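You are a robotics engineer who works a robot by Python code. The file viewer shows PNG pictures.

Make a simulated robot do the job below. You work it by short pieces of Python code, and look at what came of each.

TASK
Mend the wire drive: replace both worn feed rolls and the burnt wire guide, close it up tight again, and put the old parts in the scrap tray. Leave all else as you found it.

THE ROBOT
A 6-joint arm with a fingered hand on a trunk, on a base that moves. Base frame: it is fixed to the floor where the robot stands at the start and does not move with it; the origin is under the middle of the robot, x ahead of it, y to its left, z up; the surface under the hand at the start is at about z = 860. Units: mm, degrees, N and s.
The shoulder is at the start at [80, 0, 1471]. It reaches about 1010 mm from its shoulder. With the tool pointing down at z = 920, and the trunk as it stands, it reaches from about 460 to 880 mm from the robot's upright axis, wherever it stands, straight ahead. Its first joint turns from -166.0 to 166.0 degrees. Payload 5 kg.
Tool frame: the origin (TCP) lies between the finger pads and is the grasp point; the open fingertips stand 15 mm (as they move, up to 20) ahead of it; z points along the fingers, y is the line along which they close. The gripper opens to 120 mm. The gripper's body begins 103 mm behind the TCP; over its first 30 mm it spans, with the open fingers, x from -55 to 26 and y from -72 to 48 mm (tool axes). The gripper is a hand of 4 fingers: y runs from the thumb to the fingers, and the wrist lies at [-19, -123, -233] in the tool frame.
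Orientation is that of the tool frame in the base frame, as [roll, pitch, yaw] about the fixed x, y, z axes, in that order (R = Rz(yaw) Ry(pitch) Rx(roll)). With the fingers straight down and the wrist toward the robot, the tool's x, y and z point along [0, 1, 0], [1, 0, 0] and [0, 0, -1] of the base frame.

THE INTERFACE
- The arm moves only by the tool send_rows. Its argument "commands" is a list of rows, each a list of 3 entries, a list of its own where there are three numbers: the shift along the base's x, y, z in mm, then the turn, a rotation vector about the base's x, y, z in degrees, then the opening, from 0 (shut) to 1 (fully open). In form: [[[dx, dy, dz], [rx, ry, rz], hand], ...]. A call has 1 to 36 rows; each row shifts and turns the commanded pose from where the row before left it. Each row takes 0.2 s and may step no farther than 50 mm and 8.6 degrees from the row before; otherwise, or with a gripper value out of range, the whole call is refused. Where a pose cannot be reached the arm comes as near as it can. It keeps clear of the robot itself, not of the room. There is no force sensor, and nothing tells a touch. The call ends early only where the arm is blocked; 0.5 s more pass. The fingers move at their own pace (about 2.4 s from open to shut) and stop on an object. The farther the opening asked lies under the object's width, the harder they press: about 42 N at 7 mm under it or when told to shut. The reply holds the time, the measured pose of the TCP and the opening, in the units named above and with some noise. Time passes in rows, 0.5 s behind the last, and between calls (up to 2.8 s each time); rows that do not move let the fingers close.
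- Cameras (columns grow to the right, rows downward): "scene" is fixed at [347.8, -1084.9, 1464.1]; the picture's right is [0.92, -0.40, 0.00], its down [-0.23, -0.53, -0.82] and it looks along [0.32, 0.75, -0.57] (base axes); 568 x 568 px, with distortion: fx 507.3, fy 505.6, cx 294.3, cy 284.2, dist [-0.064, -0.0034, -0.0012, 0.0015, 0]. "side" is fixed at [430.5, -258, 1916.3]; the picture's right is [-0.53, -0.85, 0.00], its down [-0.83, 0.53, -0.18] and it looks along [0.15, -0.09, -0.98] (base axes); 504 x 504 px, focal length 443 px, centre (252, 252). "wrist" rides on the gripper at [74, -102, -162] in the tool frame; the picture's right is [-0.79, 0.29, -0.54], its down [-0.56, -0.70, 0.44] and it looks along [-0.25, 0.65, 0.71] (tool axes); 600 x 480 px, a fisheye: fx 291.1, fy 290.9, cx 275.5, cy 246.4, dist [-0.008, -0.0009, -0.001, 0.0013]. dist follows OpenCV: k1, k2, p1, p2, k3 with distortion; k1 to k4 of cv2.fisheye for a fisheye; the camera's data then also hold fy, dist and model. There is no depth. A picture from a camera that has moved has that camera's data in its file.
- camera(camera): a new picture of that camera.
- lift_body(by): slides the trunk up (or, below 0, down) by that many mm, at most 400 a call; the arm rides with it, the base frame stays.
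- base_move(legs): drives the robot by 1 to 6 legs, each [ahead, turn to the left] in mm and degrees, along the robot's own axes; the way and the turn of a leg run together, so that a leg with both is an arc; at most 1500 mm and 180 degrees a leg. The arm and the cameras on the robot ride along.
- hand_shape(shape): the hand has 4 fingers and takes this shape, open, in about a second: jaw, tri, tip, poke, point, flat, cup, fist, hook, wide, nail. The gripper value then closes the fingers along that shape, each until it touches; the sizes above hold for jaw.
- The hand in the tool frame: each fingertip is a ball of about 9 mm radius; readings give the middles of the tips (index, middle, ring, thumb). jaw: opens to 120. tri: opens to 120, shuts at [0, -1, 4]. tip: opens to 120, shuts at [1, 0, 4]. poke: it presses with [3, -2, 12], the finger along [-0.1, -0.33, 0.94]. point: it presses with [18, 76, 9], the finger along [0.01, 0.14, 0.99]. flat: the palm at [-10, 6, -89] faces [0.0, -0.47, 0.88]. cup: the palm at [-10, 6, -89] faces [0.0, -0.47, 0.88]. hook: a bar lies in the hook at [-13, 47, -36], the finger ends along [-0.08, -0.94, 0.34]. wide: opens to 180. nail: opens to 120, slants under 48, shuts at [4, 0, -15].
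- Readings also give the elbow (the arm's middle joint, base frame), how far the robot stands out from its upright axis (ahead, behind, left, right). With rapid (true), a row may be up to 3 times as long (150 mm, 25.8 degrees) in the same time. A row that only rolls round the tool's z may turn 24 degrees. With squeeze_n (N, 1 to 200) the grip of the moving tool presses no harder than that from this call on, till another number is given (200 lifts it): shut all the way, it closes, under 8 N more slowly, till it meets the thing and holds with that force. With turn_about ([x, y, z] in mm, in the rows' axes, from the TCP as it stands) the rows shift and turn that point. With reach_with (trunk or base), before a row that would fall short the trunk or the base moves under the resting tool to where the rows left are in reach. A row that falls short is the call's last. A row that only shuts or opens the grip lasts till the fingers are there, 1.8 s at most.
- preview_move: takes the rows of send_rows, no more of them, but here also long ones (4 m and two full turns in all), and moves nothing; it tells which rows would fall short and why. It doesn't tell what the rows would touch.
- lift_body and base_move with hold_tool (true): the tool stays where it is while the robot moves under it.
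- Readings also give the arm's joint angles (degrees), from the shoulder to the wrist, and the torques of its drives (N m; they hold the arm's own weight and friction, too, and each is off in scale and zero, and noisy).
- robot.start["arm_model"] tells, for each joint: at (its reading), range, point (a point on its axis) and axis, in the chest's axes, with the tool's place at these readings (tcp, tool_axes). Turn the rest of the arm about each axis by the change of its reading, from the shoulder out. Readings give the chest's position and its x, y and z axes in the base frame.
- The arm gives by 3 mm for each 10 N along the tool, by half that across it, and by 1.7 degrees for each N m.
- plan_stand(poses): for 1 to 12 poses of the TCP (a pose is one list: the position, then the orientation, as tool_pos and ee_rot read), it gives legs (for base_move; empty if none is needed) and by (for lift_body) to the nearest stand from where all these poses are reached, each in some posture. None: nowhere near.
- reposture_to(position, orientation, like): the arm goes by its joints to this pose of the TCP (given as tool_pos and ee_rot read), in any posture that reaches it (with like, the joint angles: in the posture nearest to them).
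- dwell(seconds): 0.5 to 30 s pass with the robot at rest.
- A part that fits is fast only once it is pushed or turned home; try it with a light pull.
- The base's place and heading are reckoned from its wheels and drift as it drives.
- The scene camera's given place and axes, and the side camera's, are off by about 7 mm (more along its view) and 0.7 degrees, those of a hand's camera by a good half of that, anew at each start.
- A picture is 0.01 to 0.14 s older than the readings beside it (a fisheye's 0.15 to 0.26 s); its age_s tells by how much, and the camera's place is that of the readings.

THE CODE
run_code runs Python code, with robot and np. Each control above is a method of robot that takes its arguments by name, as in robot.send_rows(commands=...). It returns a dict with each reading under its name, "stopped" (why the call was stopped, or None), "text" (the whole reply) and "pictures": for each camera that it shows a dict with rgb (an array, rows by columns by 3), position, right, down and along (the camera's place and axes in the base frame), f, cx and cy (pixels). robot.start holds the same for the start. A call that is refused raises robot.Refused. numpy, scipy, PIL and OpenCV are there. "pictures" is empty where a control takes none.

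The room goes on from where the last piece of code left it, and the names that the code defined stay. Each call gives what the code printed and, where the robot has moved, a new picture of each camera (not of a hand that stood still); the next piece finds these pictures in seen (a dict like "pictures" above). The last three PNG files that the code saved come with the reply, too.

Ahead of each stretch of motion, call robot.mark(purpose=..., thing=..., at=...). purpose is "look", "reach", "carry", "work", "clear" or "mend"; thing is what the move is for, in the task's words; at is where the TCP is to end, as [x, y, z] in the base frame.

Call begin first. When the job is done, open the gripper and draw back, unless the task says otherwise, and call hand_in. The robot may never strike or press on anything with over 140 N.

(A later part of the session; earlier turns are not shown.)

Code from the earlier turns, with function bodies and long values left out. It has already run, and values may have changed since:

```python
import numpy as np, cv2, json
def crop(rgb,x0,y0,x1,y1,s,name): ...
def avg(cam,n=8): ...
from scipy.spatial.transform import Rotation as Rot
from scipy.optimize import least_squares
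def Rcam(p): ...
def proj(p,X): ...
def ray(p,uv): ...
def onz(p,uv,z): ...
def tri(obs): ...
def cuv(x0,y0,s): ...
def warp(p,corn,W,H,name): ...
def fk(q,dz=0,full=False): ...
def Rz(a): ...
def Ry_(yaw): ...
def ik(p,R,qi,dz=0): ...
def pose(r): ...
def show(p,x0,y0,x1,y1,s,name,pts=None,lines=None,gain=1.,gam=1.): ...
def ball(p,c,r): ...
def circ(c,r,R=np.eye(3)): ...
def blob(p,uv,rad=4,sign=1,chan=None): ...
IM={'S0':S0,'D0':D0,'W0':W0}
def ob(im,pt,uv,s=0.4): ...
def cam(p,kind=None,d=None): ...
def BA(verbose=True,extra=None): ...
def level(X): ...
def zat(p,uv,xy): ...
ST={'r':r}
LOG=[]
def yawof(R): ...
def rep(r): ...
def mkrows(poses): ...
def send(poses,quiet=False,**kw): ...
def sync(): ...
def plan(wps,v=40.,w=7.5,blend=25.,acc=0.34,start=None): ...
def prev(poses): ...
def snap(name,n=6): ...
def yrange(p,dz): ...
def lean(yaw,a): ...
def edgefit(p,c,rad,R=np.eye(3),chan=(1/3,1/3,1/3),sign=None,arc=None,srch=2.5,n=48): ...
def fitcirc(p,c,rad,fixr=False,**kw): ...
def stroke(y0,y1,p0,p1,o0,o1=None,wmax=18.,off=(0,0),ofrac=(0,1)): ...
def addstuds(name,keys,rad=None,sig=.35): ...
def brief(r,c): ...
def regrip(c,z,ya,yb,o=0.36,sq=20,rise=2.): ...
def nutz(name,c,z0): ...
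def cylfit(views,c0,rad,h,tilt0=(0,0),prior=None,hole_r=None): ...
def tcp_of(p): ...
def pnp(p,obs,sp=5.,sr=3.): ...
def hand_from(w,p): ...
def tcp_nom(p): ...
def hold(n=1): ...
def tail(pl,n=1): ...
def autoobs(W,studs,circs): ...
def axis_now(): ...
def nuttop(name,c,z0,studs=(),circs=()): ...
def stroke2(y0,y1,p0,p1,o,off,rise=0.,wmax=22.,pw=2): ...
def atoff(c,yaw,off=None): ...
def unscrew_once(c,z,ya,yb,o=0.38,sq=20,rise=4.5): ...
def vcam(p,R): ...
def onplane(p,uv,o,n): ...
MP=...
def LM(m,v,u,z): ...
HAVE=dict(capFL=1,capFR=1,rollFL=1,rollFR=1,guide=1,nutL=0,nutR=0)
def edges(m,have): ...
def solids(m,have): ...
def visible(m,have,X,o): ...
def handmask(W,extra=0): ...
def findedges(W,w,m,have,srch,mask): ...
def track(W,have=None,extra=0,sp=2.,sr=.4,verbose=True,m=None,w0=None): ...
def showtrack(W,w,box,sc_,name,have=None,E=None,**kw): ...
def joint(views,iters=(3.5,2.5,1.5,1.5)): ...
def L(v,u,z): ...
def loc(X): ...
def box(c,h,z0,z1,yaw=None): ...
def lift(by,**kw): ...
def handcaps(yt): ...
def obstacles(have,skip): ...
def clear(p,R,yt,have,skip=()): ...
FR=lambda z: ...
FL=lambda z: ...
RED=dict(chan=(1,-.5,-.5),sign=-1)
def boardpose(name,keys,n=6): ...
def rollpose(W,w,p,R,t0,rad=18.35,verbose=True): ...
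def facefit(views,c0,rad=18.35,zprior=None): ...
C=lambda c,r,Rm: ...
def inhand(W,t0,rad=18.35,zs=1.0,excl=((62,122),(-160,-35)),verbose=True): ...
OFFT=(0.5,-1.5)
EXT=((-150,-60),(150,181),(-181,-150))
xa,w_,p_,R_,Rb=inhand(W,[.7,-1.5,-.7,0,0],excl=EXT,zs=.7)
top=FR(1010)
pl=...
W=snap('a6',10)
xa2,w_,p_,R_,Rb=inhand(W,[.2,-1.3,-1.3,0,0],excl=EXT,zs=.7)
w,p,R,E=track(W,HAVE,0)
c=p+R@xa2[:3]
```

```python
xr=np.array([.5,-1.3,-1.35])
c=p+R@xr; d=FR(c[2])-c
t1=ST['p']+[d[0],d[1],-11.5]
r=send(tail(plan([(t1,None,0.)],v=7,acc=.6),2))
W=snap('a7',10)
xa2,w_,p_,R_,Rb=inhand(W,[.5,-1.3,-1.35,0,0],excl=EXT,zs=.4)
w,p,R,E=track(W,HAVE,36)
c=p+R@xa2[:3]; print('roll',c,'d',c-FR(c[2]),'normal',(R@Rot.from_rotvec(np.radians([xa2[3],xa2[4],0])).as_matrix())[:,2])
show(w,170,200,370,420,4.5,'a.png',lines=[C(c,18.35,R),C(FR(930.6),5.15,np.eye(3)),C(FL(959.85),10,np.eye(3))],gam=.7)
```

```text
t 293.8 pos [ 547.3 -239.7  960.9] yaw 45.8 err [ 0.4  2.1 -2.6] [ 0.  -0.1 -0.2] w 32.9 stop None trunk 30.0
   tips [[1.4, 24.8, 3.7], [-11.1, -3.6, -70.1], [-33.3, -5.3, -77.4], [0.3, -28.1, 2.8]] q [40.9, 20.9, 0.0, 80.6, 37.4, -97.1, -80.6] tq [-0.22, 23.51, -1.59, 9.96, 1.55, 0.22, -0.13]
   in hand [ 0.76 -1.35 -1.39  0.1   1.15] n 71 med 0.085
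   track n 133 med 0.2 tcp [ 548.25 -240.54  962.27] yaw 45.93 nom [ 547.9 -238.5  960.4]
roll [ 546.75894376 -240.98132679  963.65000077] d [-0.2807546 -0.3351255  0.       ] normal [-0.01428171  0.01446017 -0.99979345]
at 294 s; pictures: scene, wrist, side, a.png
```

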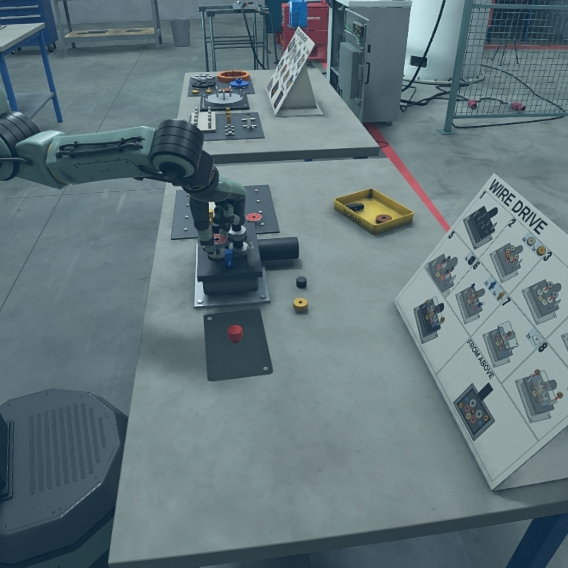

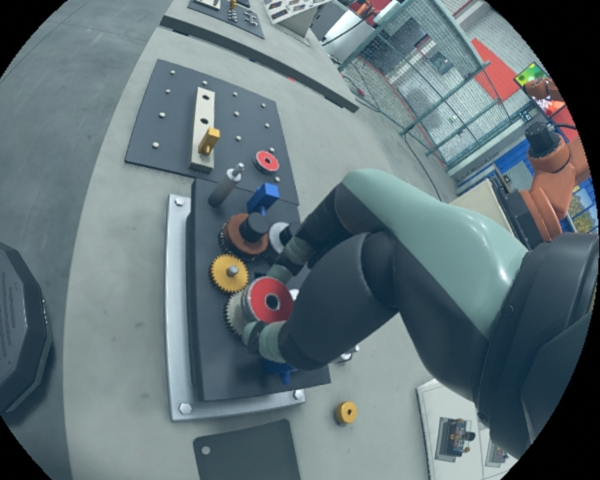

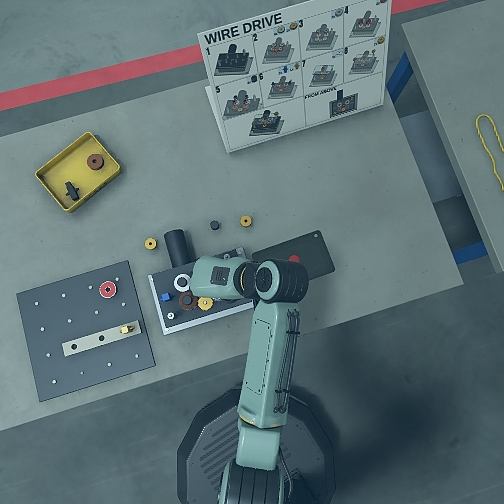

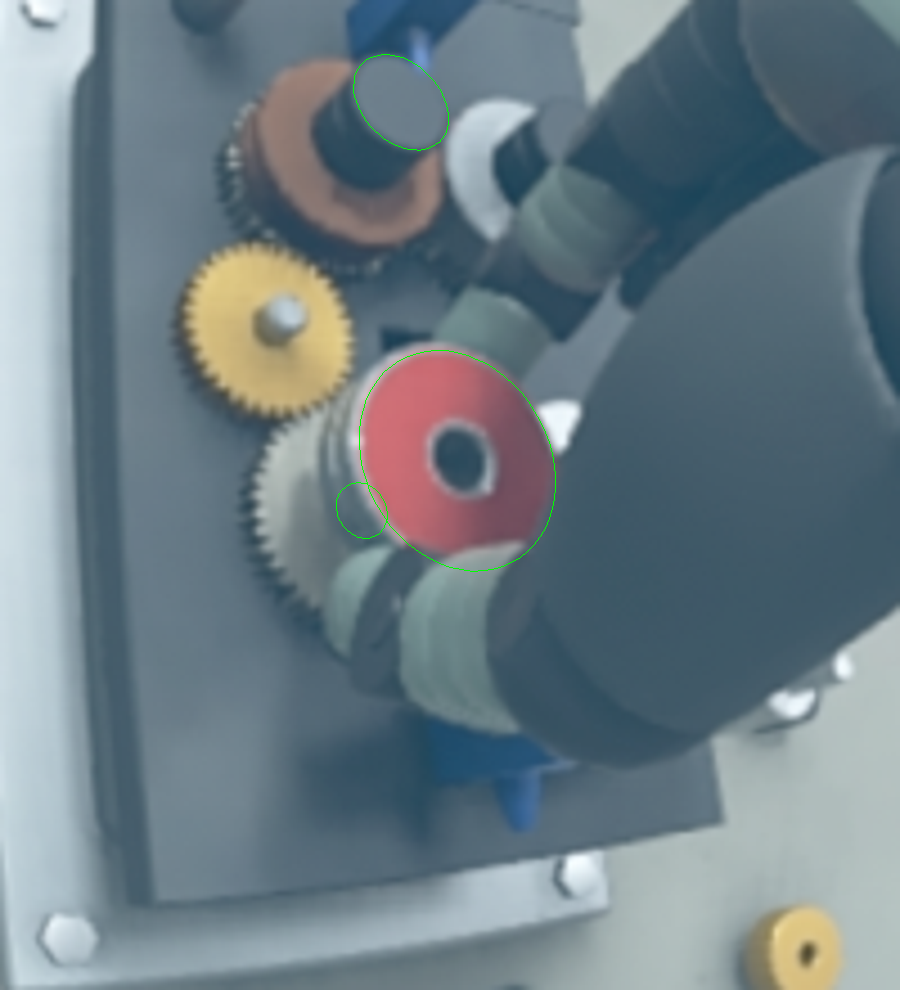

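```python
t1=ST['p']+[.15,.25,-8]
r=send(tail(plan([(t1,None,0.)],v=2.5,acc=.8),2))
def rollcheck(name,t0,spin,extra=36,have=None,box=(170,200,370,420)):
    W=snap(name,10)
    x,w_,p_,R_,Rb=inhand(W,np.r_[t0[:3],0,0],excl=EXT,zs=.7)
    w,p,R,E=track(W,have or HAVE,extra)
    c=p+R@x[:3]; Rn=R@Rot.from_rotvec(np.radians([x[3],x[4],0])).as_matrix()
    print('roll',c.round(2),'d',(c-spin(c[2])).round(2),'normal',Rn[:,2].round(3),'tcp-cmd',(p-ST['p']).round(2))
    show(w,*box,4.5,'a.png',lines=[C(c,18.35,Rn)],gam=.7)
    return x,w,p,R,c
x,w,p,R,c=rollcheck('a8',xr,FR)
```

```text
t 295.3 pos [ 547.  -239.3  954.9] yaw 45.8 err [-0.   2.2 -0.6] [-0.1 -0.2 -0.2] w 33.0 stop None trunk 30.0
   tips [[1.4, 24.8, 3.7], [-11.1, -3.6, -70.1], [-33.3, -5.3, -77.4], [1.0, -27.1, 3.2]] q [40.8, 20.7, 0.0, 79.9, 37.3, -96.3, -81.1] tq [-0.79, 22.08, -1.38, 9.77, 1.91, -0.15, -0.13]
   in hand [ 0.65 -1.17 -0.95  0.07  0.48] n 71 med 0.096
   track n 130 med 0.21 tcp [ 548.07 -240.02  955.17] yaw 45.88 nom [ 547.3 -238.7  954.4]
roll [ 546.78 -240.41  956.12] d [-0.26  0.24  0.  ] normal [-0.006  0.005 -1.   ] tcp-cmd [ 1.04  1.51 -0.33]
at 295 s; pictures: scene, wrist, side, a.png
```

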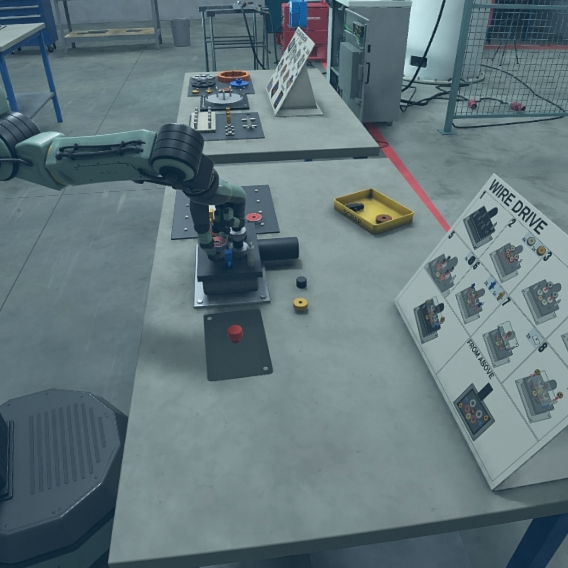

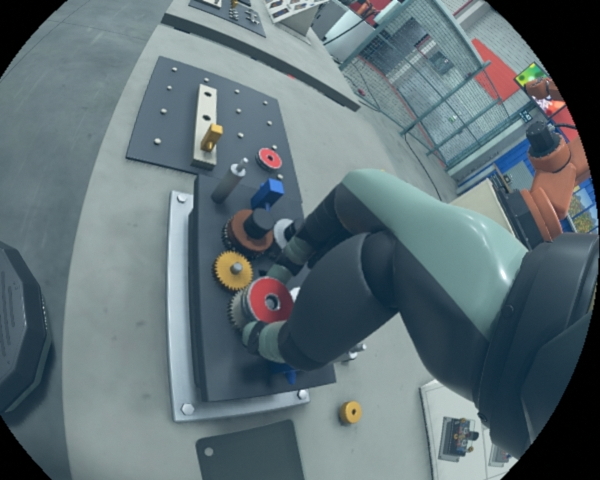

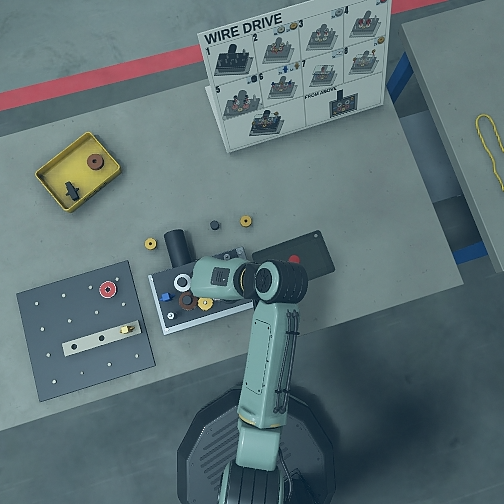

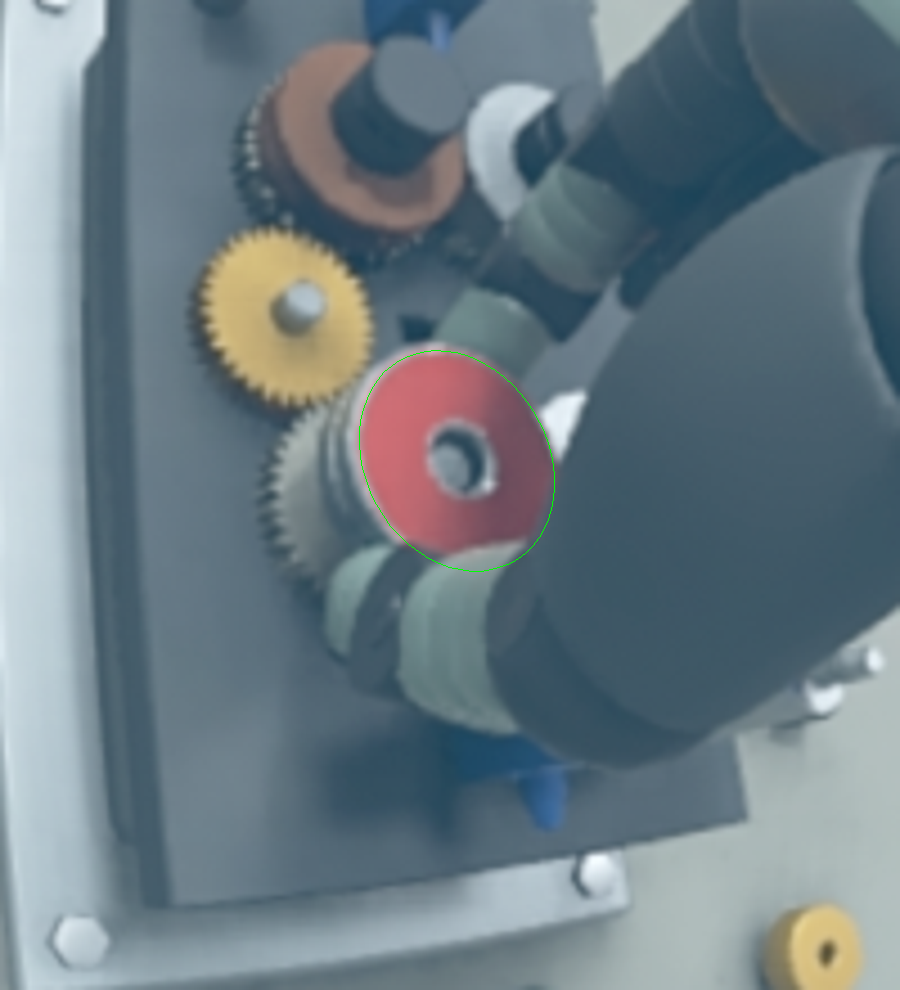

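```python
robot.mark(purpose='work',thing='new feed roll',at=FR(940).round(1).tolist())
t1=ST['p']+[0,0,-16.2]
r=send(tail(plan([(t1,None,0.)],v=3.5,acc=.8),2))
x,w,p,R,c=rollcheck('a9',xr,FR)
```

```text
t 297.0 pos [ 547.2 -238.7  941.2] yaw 45.8 err [0.2 2.8 1.9] [-0.1 -0.2 -0.2] w 33.0 stop None trunk 30.0
   tips [[1.4, 24.8, 3.7], [-11.1, -3.6, -70.1], [-33.3, -5.3, -77.4], [-0.1, -26.8, 2.8]] q [40.8, 20.5, 0.0, 77.8, 37.2, -94.4, -82.5] tq [-0.89, 19.26, -1.42, 8.63, 1.56, -0.42, -0.03]
   in hand [ 0.26 -1.15 -1.16 -0.74  0.33] n 71 med 0.101
   track n 109 med 0.23 tcp [ 547.7  -239.8   941.54] yaw 45.88 nom [ 546.8 -239.2  940.7]
roll [ 546.71 -240.44  942.69] d [-0.33  0.2   0.  ] normal [ 0.008  0.013 -1.   ] tcp-cmd [0.68 1.73 2.24]
at 297 s; pictures: scene, wrist, side, a.png
```

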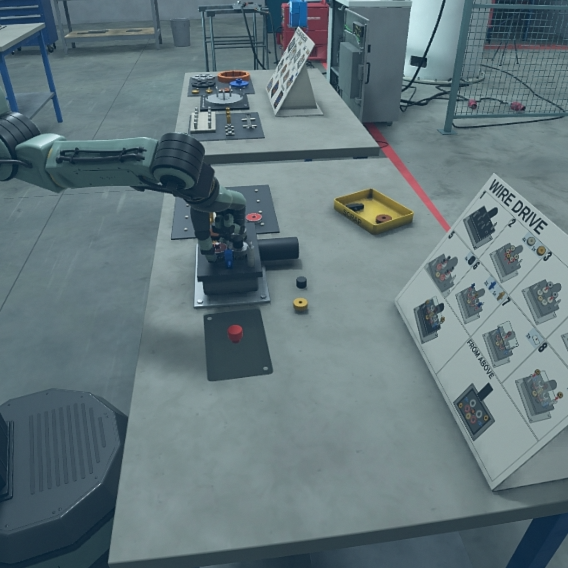

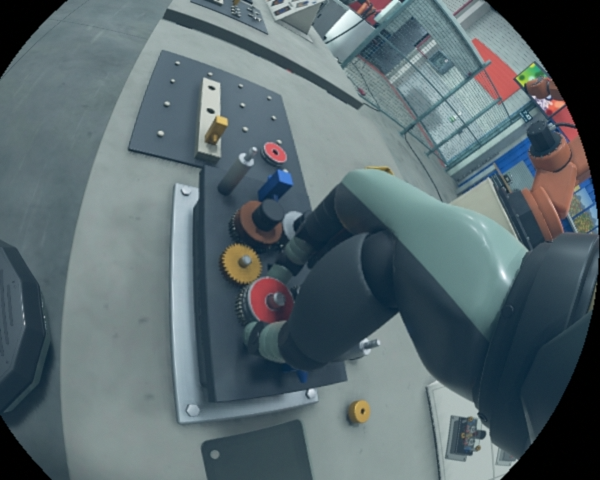

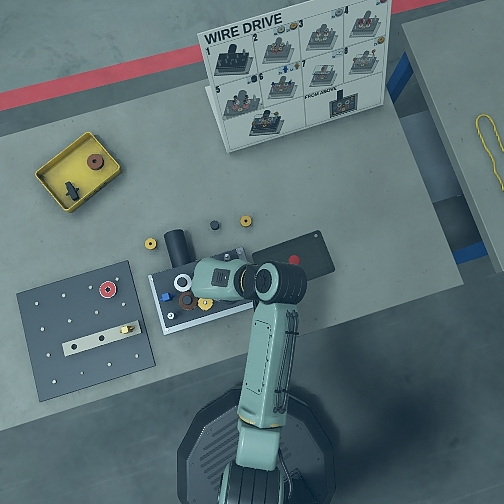

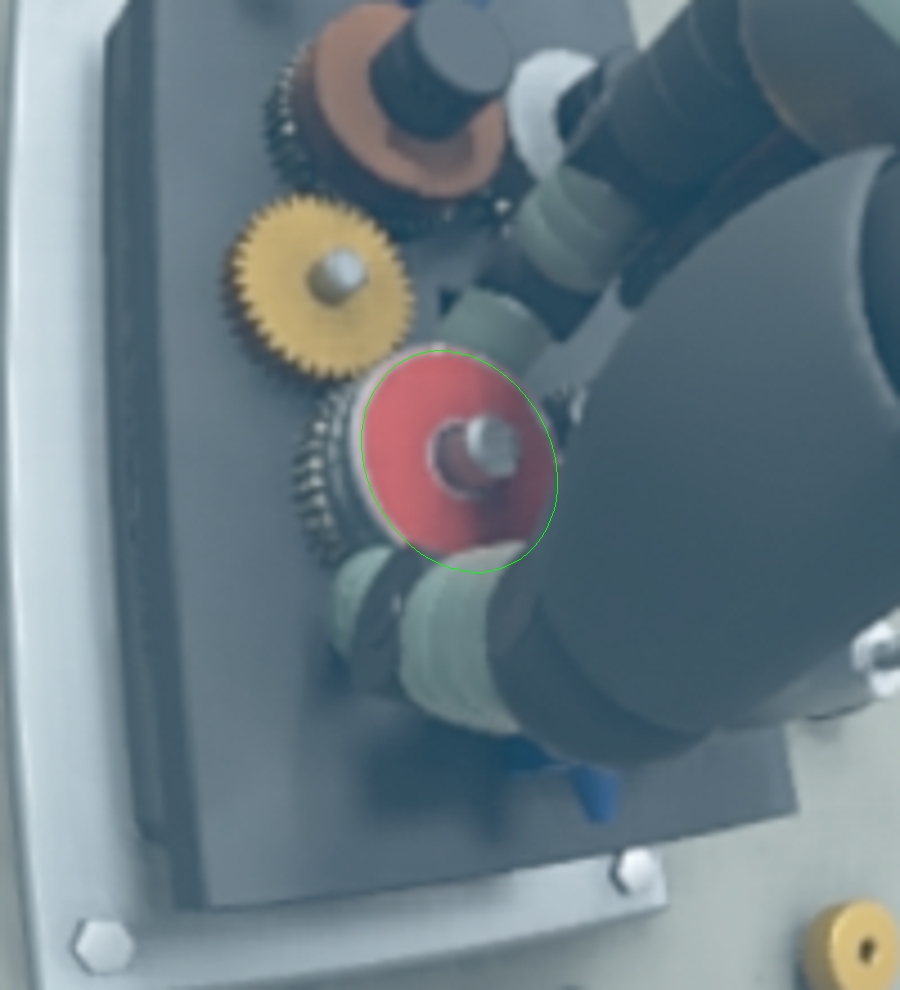

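```python
t1=ST['p']+[0,0,-3]
r=send(tail(plan([(t1,None,0.)],v=2,acc=.8),2))
x,w,p,R,c=rollcheck('a10',xr,FR)
```

```text
t 298.1 pos [ 546.6 -238.7  940.1] yaw 45.9 err [-0.4  2.8  3.8] [-0.1 -0.3 -0.1] w 33.0 stop None trunk 30.0
   tips [[1.4, 24.8, 3.7], [-11.1, -3.6, -70.1], [-33.3, -5.3, -77.4], [-0.1, -26.8, 2.8]] q [40.9, 20.6, 0.0, 77.5, 37.2, -94.2, -82.8] tq [-0.59, 16.82, -1.33, 6.22, 0.39, -0.37, -0.13]
   in hand [ 0.2  -0.7  -1.55 -0.1  -0.22] n 69 med 0.079
   track n 108 med 0.22 tcp [ 547.66 -239.62  940.88] yaw 45.84 nom [ 547.6 -238.5  940.7]
roll [ 547.02 -239.98  942.43] d [-0.02  0.67  0.  ] normal [ 0.008 -0.005 -1.   ] tcp-cmd [0.64 1.91 4.58]
at 298 s; pictures: scene, wrist, side, a.png
```

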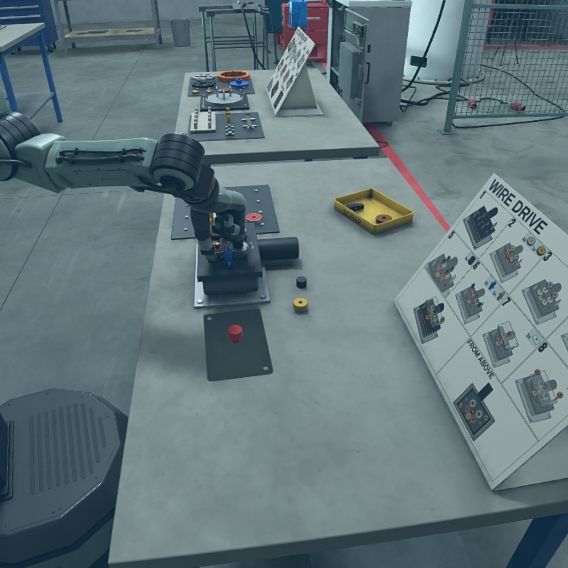

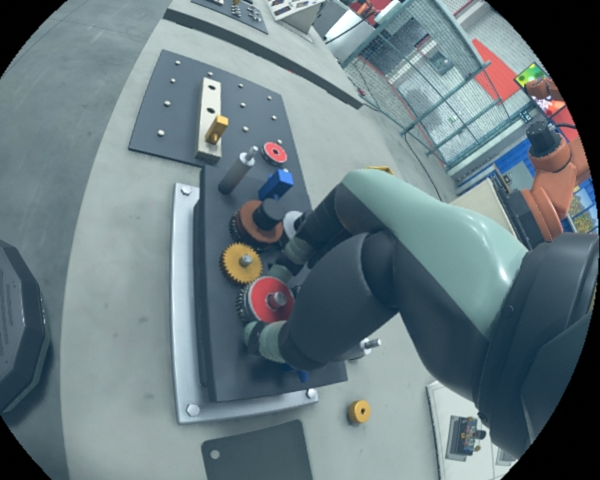

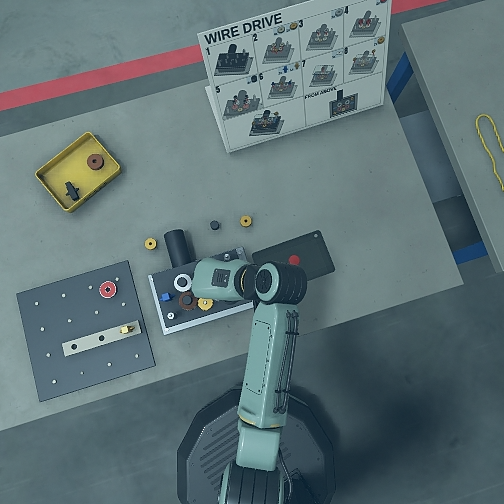

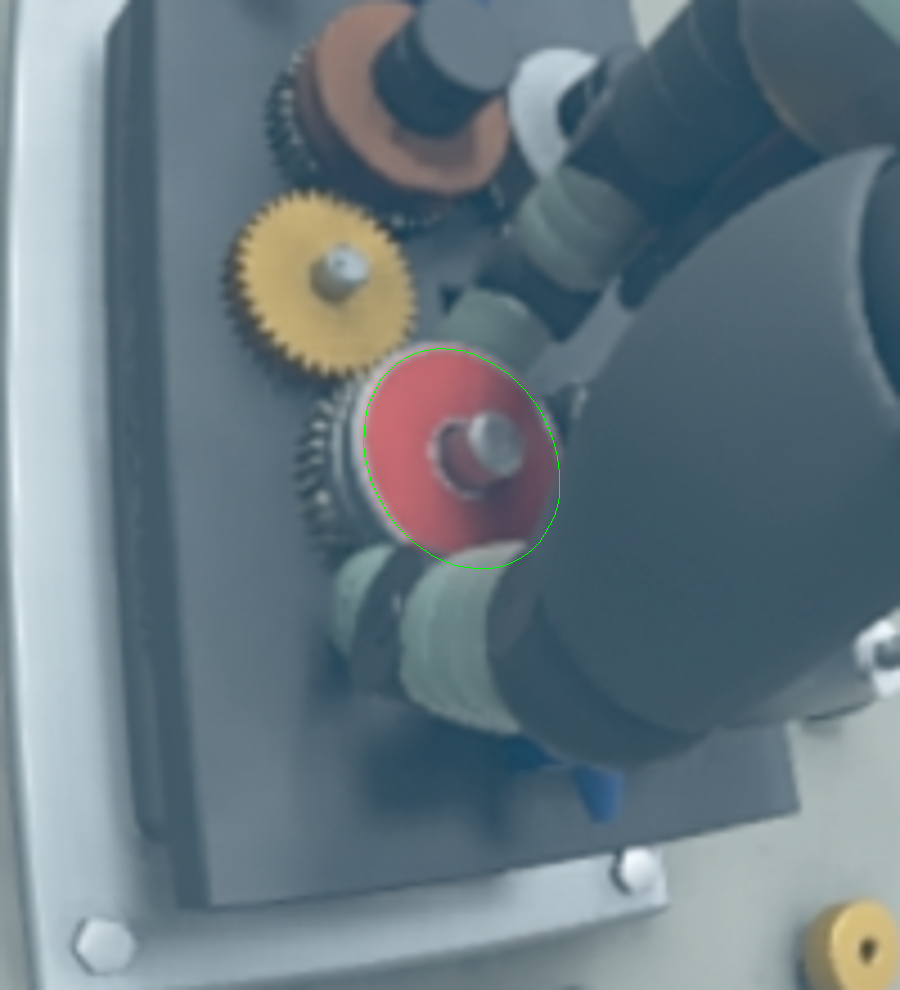

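```python
HAVE['rollFR']=1
for yw in (-110,-104,-100): 
    H=dict(HAVE,capFR=1); print(yw,clear(atoff(FL(957),yw,OFFT),Ry_(yw),25,H),clear(atoff(FL(944),yw,OFFT),Ry_(yw),31,dict(H,capFL=0)),clear(atoff(FL(944),yw,OFFT),Ry_(yw),31,dict(H,capFL=0,capFR=0)))
capP=np.array([693.3,-316.,877.7])
p0=ST['p'].copy()
pl=[(p0+[0,0,3.5],ST['R'],0.),(p0+[0,0,4.5],ST['R'],0.),(p0+[0,0,4.5],ST['R'],.385)]
up=np.r_[p0[:2],1008]
g=atoff(capP+[0,0,22],46,OFFT)
pl+=plan([(np.r_[p0[:2],968],None,.385,14),(up+[5,-3,0],None,.37),(np.r_[g[:2]+[-6,3],1008],46,.3),(g,46,.28,25)],v=36,blend=28,start=pl[-1])
print(len(pl)); rr=prev(pl)
if 'short' not in rr['text']:
    robot.mark(purpose='clear',thing='new feed roll',at=np.r_[p0[:2],968].round(1).tolist())
    r=send(pl[:6],quiet=True) if False else None
```

```text
-110 (np.float64(2.9), 'it', 'rollFL') (np.float64(-0.5), 'tt', 'blueL') (np.float64(-0.5), 'tt', 'blueL')
-104 (np.float64(2.8), 'it', 'rollFL') (np.float64(0.0), 'it', 'pin') (np.float64(0.0), 'it', 'pin')
-100 (np.float64(2.9), 'it', 'rollFL') (np.float64(0.1), 'it', 'pin') (np.float64(0.1), 'it', 'pin')
17
would fall short: row 14, 15, 16, 17 (row 14: the arm is stretched; short by 25.0 mm and 0.0 degrees; the last pose is in reach with the trunk moved by -100.0 mm; with reach_with the robot looks for a place from which the rows are in reach)
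fingertips at the last pose, as now bent (base frame): [[710.0, -295.0, 895.0], [700.0, -322.0, 969.0], [714.0, -339.0, 977.0], [675.0, -332.0, 896.0]]
at 298 s; pictures: scene, wrist, side
```

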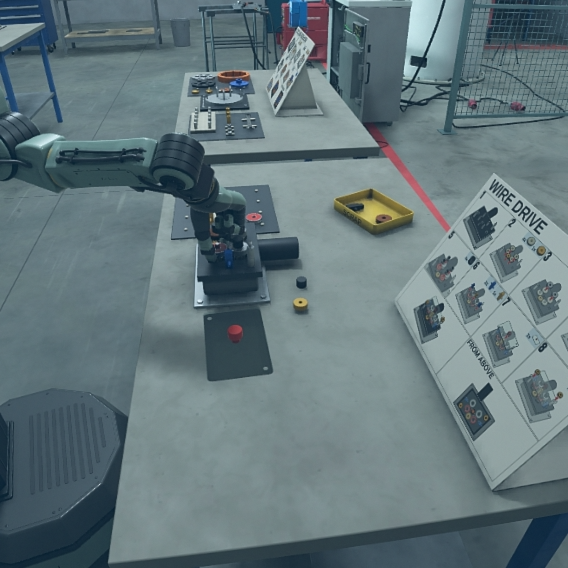

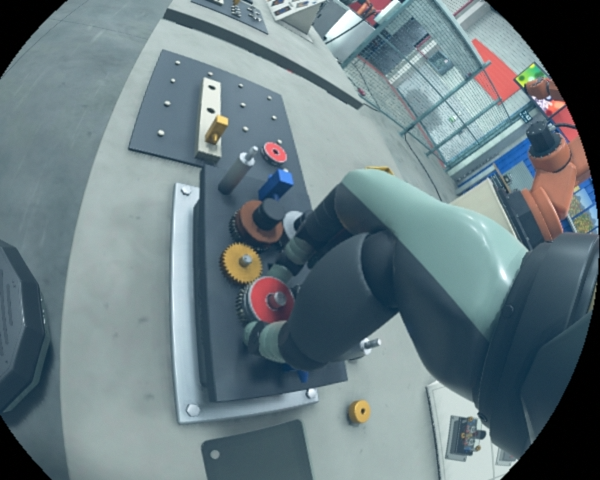

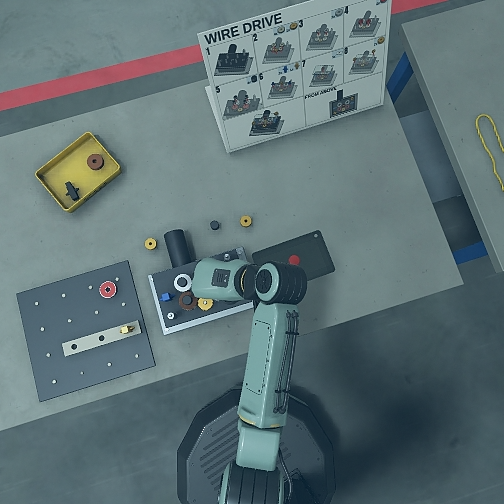

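```python
YC=5
pl=[(p0+[0,0,3.],ST['R'],0.),(p0+[0,0,4.2],ST['R'],0.),(p0+[0,0,4.2],ST['R'],.385)]
g=atoff(capP+[0,0,22],YC,OFFT)
pl2=plan([(np.r_[p0[:2],970],None,.385,14),(up+[5,-3,0],None,.37),(np.r_[g[:2]+[-6,3],1008],YC+5,.3),(g,YC,.28,25)],v=36,blend=28,start=pl[-1])
rr=prev(pl+pl2+[(g-[0,0,26],Ry_(YC),.28)])
if 'short' not in rr['text']:
    robot.mark(purpose='clear',thing='new feed roll',at=np.r_[p0[:2],970].round(1).tolist())
    r=send(pl,quiet=True)
    robot.mark(purpose='reach',thing='right roll cap',at=(g-[0,0,23]).round(1).tolist())
    r=send(tail(pl2,2))
    W=snap('b1',8); w=cam(W); p,R=hand_from(w,W); print(p)
    show(w,170,200,370,420,4.5,'a.png',lines=[C(capP,10,np.eye(3))],gam=.7)
```

```text
every row is in reach
fingertips at the last pose, as now bent (base frame): [[718.0, -311.0, 869.0], [692.0, -325.0, 943.0], [692.0, -347.0, 951.0], [667.0, -316.0, 870.0]]
t 303.5 pos [ 693.6 -313.6  897.5] yaw 5.4 err [-1.2  2.8 -2.2] [0.2 0.  0.4] w 33.7 stop None trunk 30.0
   tips [[-0.3, 25.6, 4.8], [-12.2, -4.7, -55.4], [-33.3, -7.7, -64.9], [-0.9, -26.7, 4.0]] q [35.0, 36.7, 0.0, 43.4, 28.9, -53.9, -52.1] tq [-0.35, 28.44, -1.21, 10.42, 0.96, 0.74, -0.02]
[ 695.23442116 -313.73821584  898.32798149]
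at 304 s; pictures: scene, wrist, side, a.png
```

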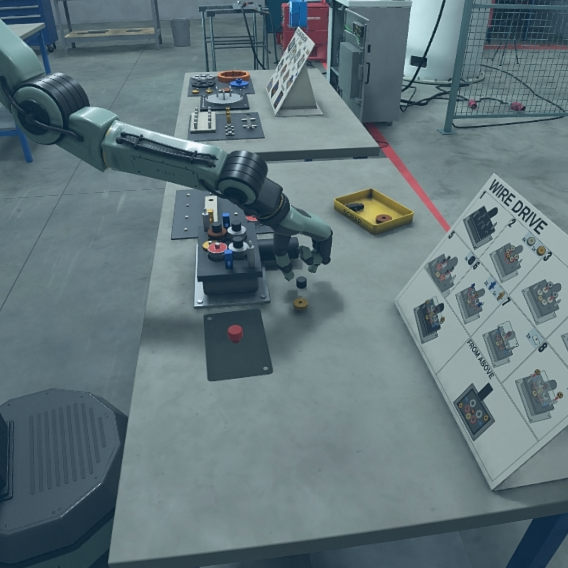

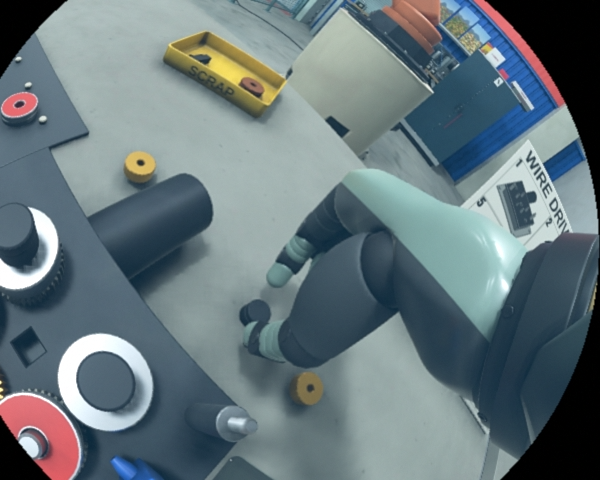

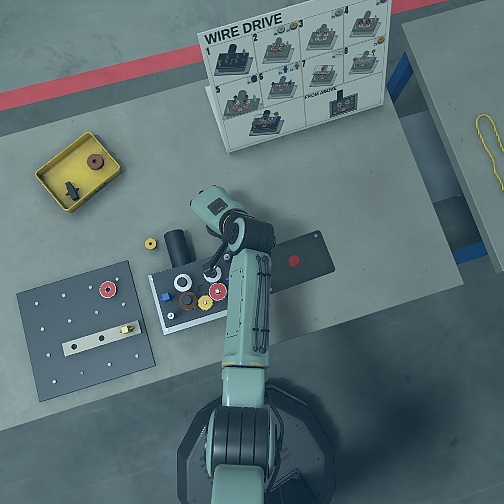

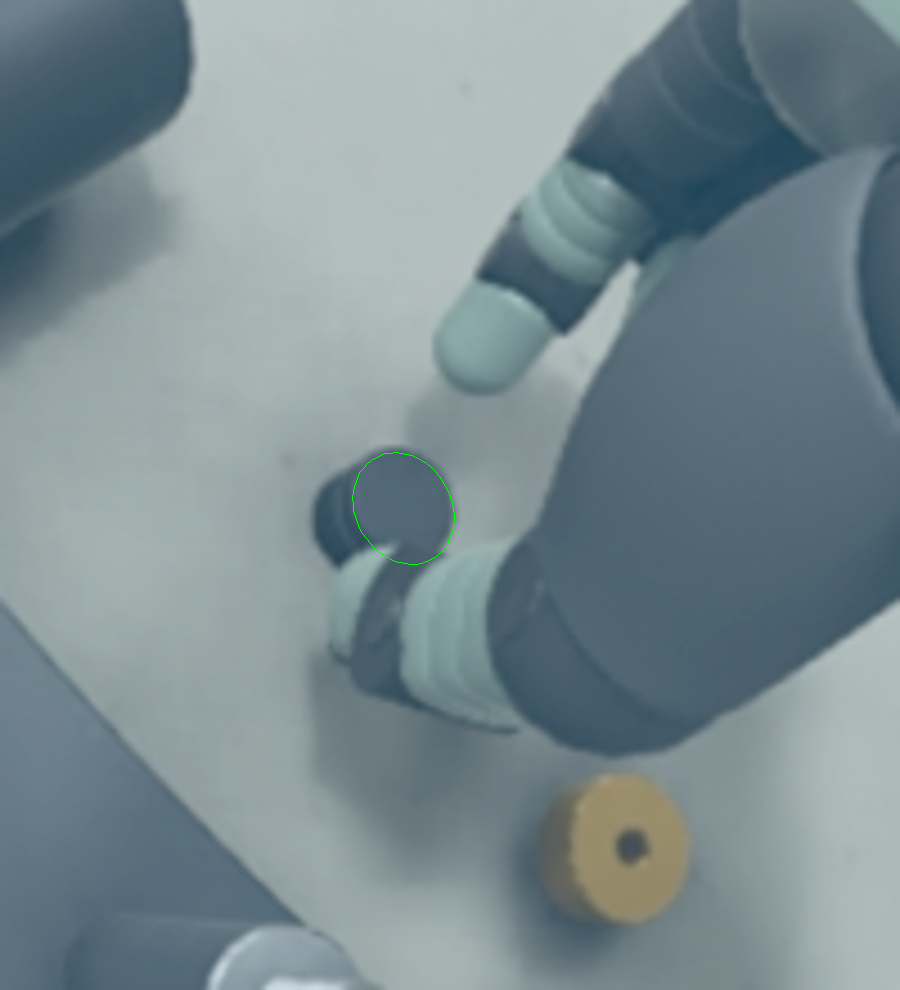

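```python
W=IM['b1']; w,p,R,E=track(W,HAVE,0)
def circz(w,c0,rad,chan=(1/3,1/3,1/3),sign=None,arc=None,srch=(4,2.5,1.5),free_r=False,n=72):
    c=np.array(c0,float); r_=rad
    for s in srch:
        e,wg=edgefit(w,c,r_,chan=chan,sign=sign,arc=arc,srch=s,n=n); e=e[wg>.4*np.median(wg)]
        X=np.array([onz(w,uv,c[2]) for uv in e]).reshape(-1,3)
        s_=least_squares(lambda x:np.r_[np.linalg.norm(X[:,:2]-x[:2],axis=1)-x[2],(x[2]-rad)*(0.05 if free_r else 20)],np.r_[c[:2],r_],loss='cauchy',f_scale=s*.15); c[:2]=s_.x[:2]; r_=s_.x[2]
    return c,r_,np.median(np.abs(s_.fun[:-1])),len(e)
print('cap',circz(w,capP,10.1,sign=1,arc=(-110,70)))
YEL=dict(chan=(.7,.3,-1),sign=-1)
print('nutR',circz(w,[659,-382,874],13.5,arc=(-130,80),**YEL)); print('nutL',circz(w,[738,-162,874],13.5,arc=(-70,110),**YEL))
for z in (941.9,942.5,943.5): print('roll',z,circz(w,FR(z),18.35,free_r=True,arc=(-40,100),**RED),FR(z))
show(w,0,300,200,480,5,'a.png',lines=[C(FR(942.3),18.35,np.eye(3)),C(L(20.39,-33.96,941.9),19.7,np.eye(3)),C(FR(950.3),5,np.eye(3))],gam=.7)
show(w,0,300,200,480,5,'b.png',gam=.7)
```

```text
   track n 128 med 0.4 tcp [ 695.46 -314.73  897.61] yaw 5.44 nom [ 695.2 -313.7  898.3]
cap (array([ 693.87107682, -316.1116773 ,  877.7       ]), np.float64(10.101431952002658), np.float64(0.08047952360320387), 71)
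nutR (array([ 662.81142175, -385.62995811,  874.        ]), np.float64(14.079619979793975), np.float64(0.17632183013214764), 72)
nutL (array([ 737.45744987, -163.7689915 ,  874.        ]), np.float64(13.500229947778045), np.float64(0.07952359748335702), 72)
roll 941.9 (array([ 546.69112338, -240.40073482,  941.9       ]), np.float64(18.323986905684254), np.float64(0.028577984303110426), 64) [ 547.03969836 -240.64620129  941.9       ]
roll 942.5 (array([ 546.85952792, -240.4625496 ,  942.5       ]), np.float64(18.24745332182463), np.float64(0.030179716229854492), 64) [ 547.03969836 -240.64620129  942.5       ]
roll 943.5 (array([ 547.19408469, -240.54129874,  943.5       ]), np.float64(18.070883650293272), np.float64(0.027986437366033456), 64) [ 547.03969836 -240.64620129  943.5       ]
at 304 s; pictures: a.png, b.png
```

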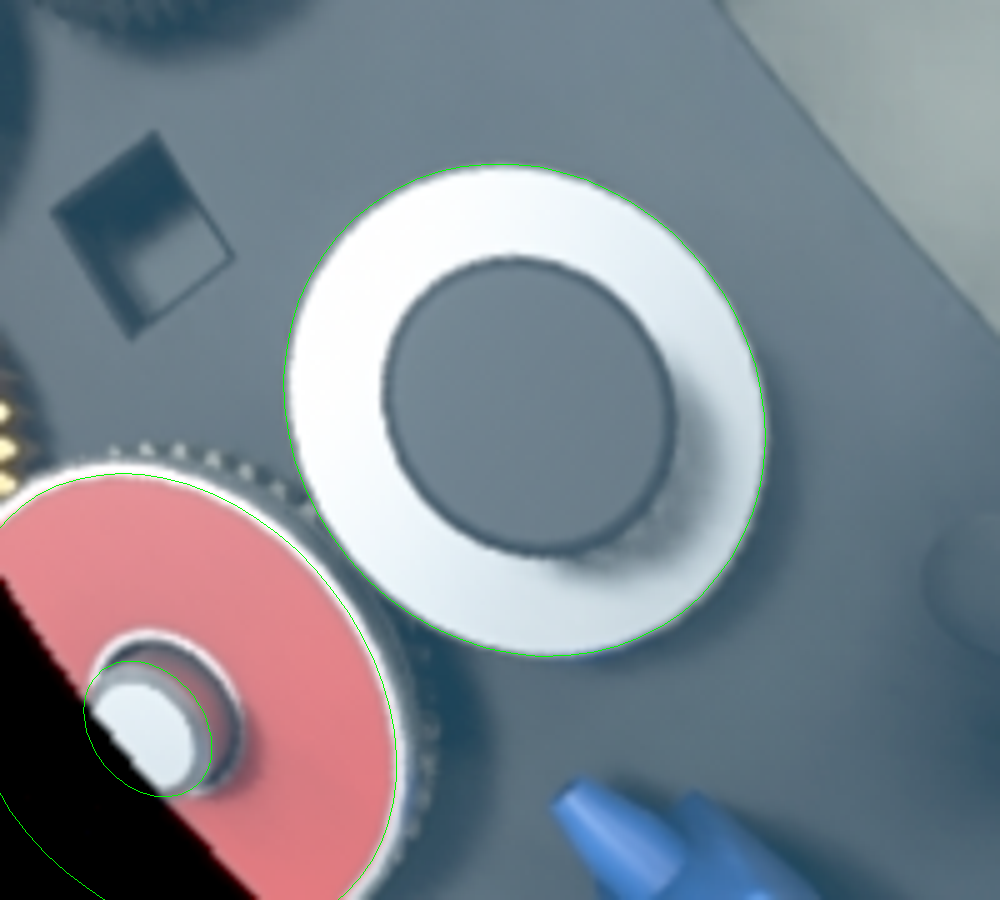

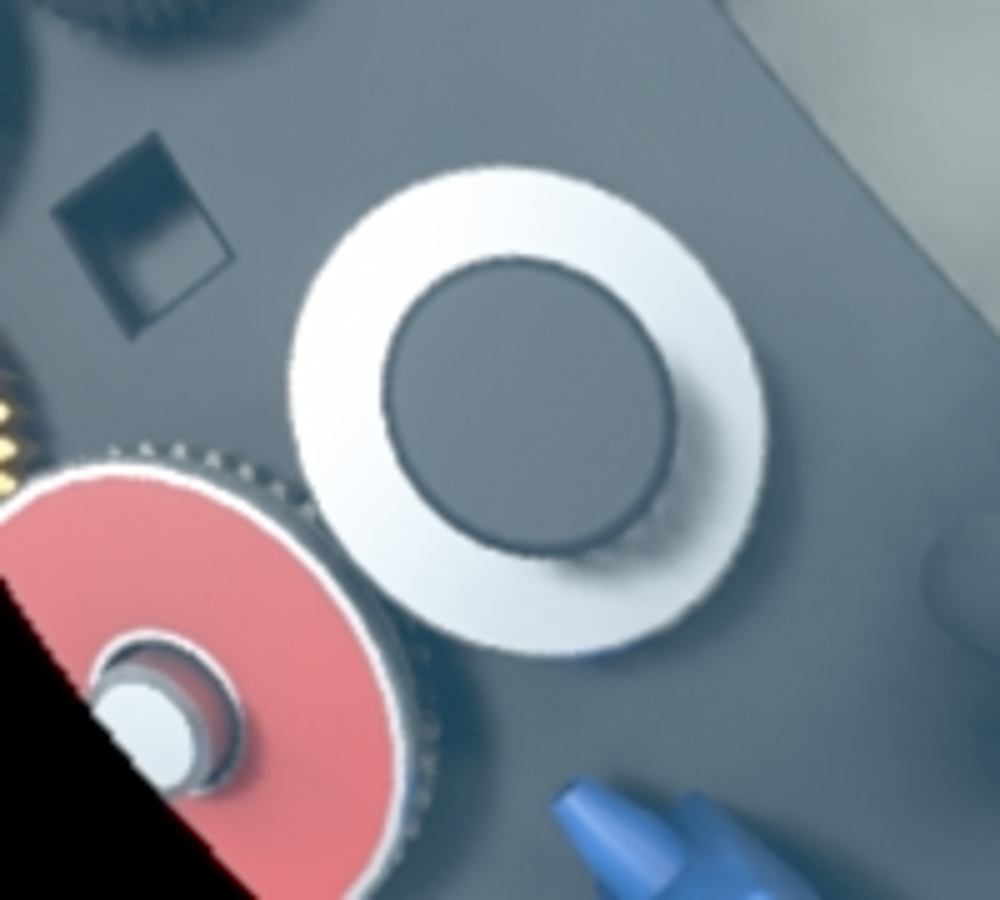

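```python
capP=np.array([693.87,-316.11,877.7]); NUTL=np.array([737.5,-163.8,874]); NUTR=np.array([662.8,-385.6,874])
tg=atoff([capP[0],capP[1],876.0],YC,OFFT)-(p-ST['p'])*[1,1,.5]
pl=plan([(tg,None,.27)],v=9,acc=.6)
r=send(tail(pl,1)+[(tg,ST['R'],0.)]*2,squeeze_n=25)
W=snap('b2',10); w,p,R,E=track(W,HAVE,0)
c,*o=circz(w,capP,10.1,sign=1,arc=(-70,110)); print(c,o,(c-p)@R,W['tips'])
show(w,220,240,340,380,7,'a.png',lines=[C(c,10.1,np.eye(3))],gam=.6)
```

```text
t 306.4 pos [ 694.3 -314.7  875.6] yaw 5.4 err [-0.5  3.4 -1.4] [0.2 0.  0.4] w 13.6 stop None trunk 30.0
   tips [[4.9, 4.5, 1.4], [-11.8, -4.9, -65.2], [-33.4, -8.0, -74.2], [-3.2, -6.5, -0.9]] q [35.1, 39.2, 0.0, 34.8, 31.4, -48.6, -56.2] tq [0.09, 30.0, -1.5, 10.2, 1.06, 0.62, -0.03]
   track n 116 med 0.45 tcp [ 695.58 -316.82  875.52] yaw 5.32 nom [ 695.8 -316.3  875.3]
[ 689.23982024 -315.94477508  877.7       ] [np.float64(10.099811908169572), np.float64(0.41223682335619927), 21] [ 1.45033158 -6.23413895 -2.17043739] [[  4.9   4.5   1.4]
 [-11.8  -4.9 -65.2]
 [-33.4  -8.  -74.2]
 [ -3.2  -6.5  -0.9]]
at 307 s; pictures: scene, wrist, side, a.png
```

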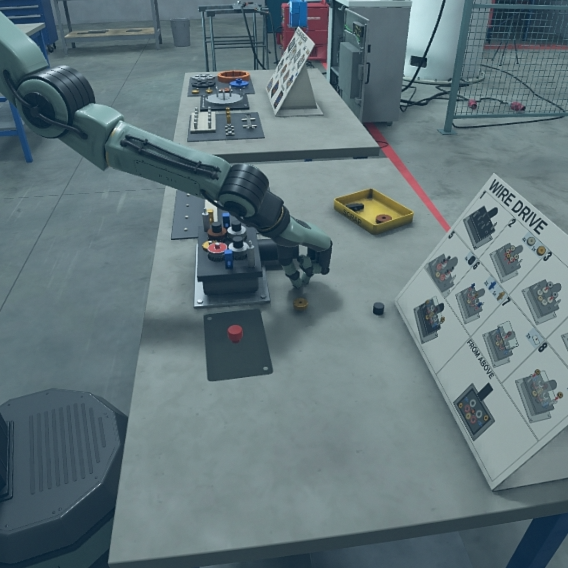

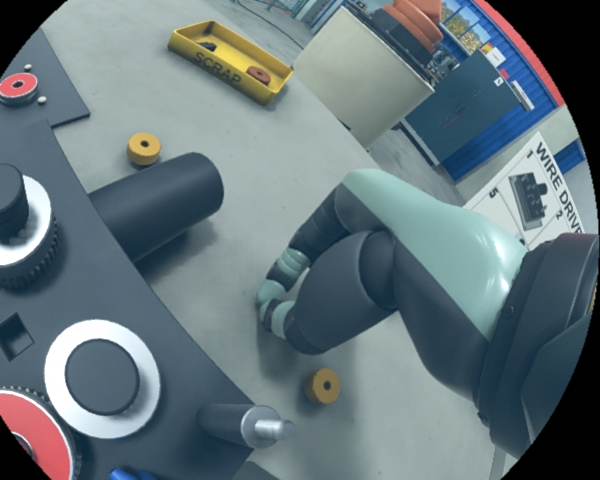

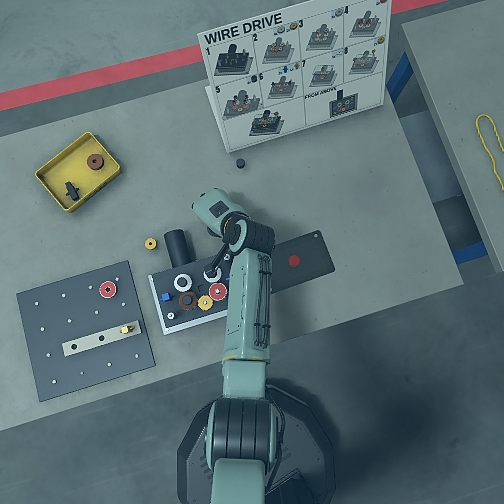

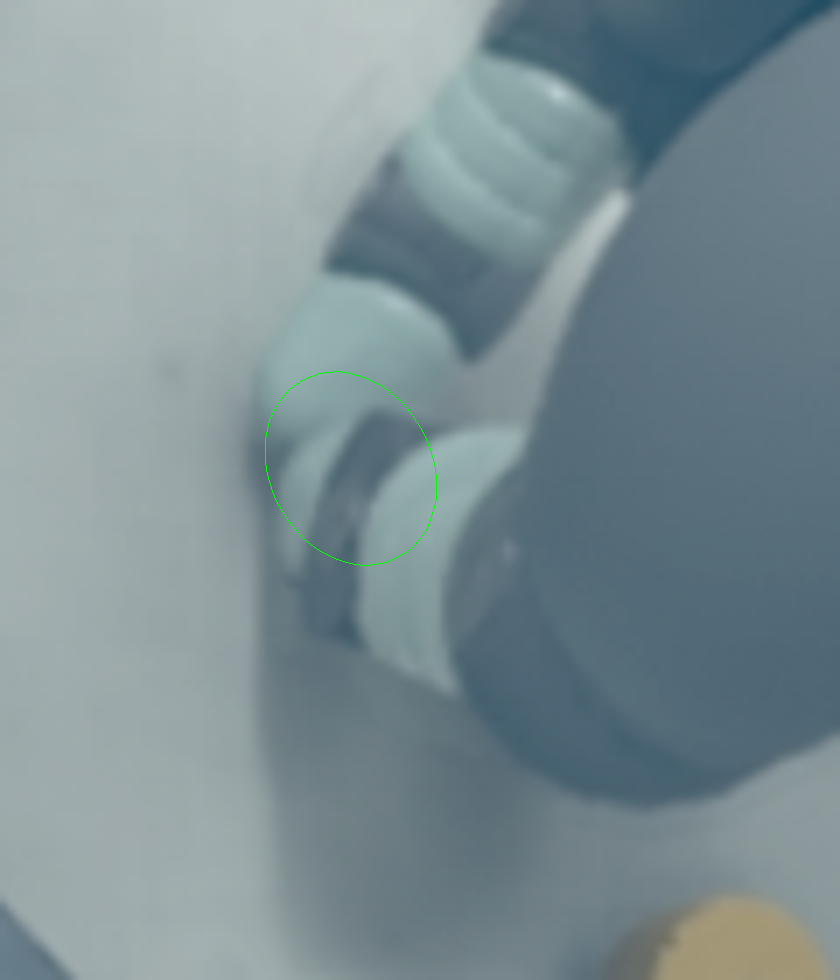

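```python
S,_=avg('scene',12); D,_=avg('side',12); s=cam(S); d_=cam(D)
show(s,355,285,405,335,14,'a.png',gam=.8); show(d_,216,138,266,188,14,'b.png',gam=.8)
print(onz(s,(378,305),877.7),onz(d_,(241,163),877.7))
print(loc(onz(d_,(241,163),877.7)))
print(onz(d_,(229,152),860),onz(d_,(386,106),860),onz(s,(395,302),860),onz(s,(494,489),860))
for l in LOG[-6:]: print(l.get('time'),l.get('gripper_width_mm',None),[k for k in l.keys()] if l is LOG[-1] else '')
```

```text
[ 793.8984953  -456.03053656  877.7       ] [ 792.25567072 -454.07427001  877.7       ]
[ 272.1  -175.86  877.7 ]
[ 839.26201951 -447.3549131   860.        ] [ 730.20732747 -854.7230233   860.        ] [ 843.23127132 -441.63256433  860.        ] [ 744.18119244 -846.19860231  860.        ]
None None 
None None 
None None 
None None 
None None 
None None ['stopped', 'text', 'clock', 'tool_pos', 'ee_rot', 'grip_width', 'shape', 'fingertips', 'joint angles', 'joint torques', 'elbow', "joints allow a turn about the tool's z of", 'trunk travel left (down, up)', 'robot x, y, heading', 'stands out', 'chest position', 'chest axes']
at 307 s; pictures: a.png, b.png
```

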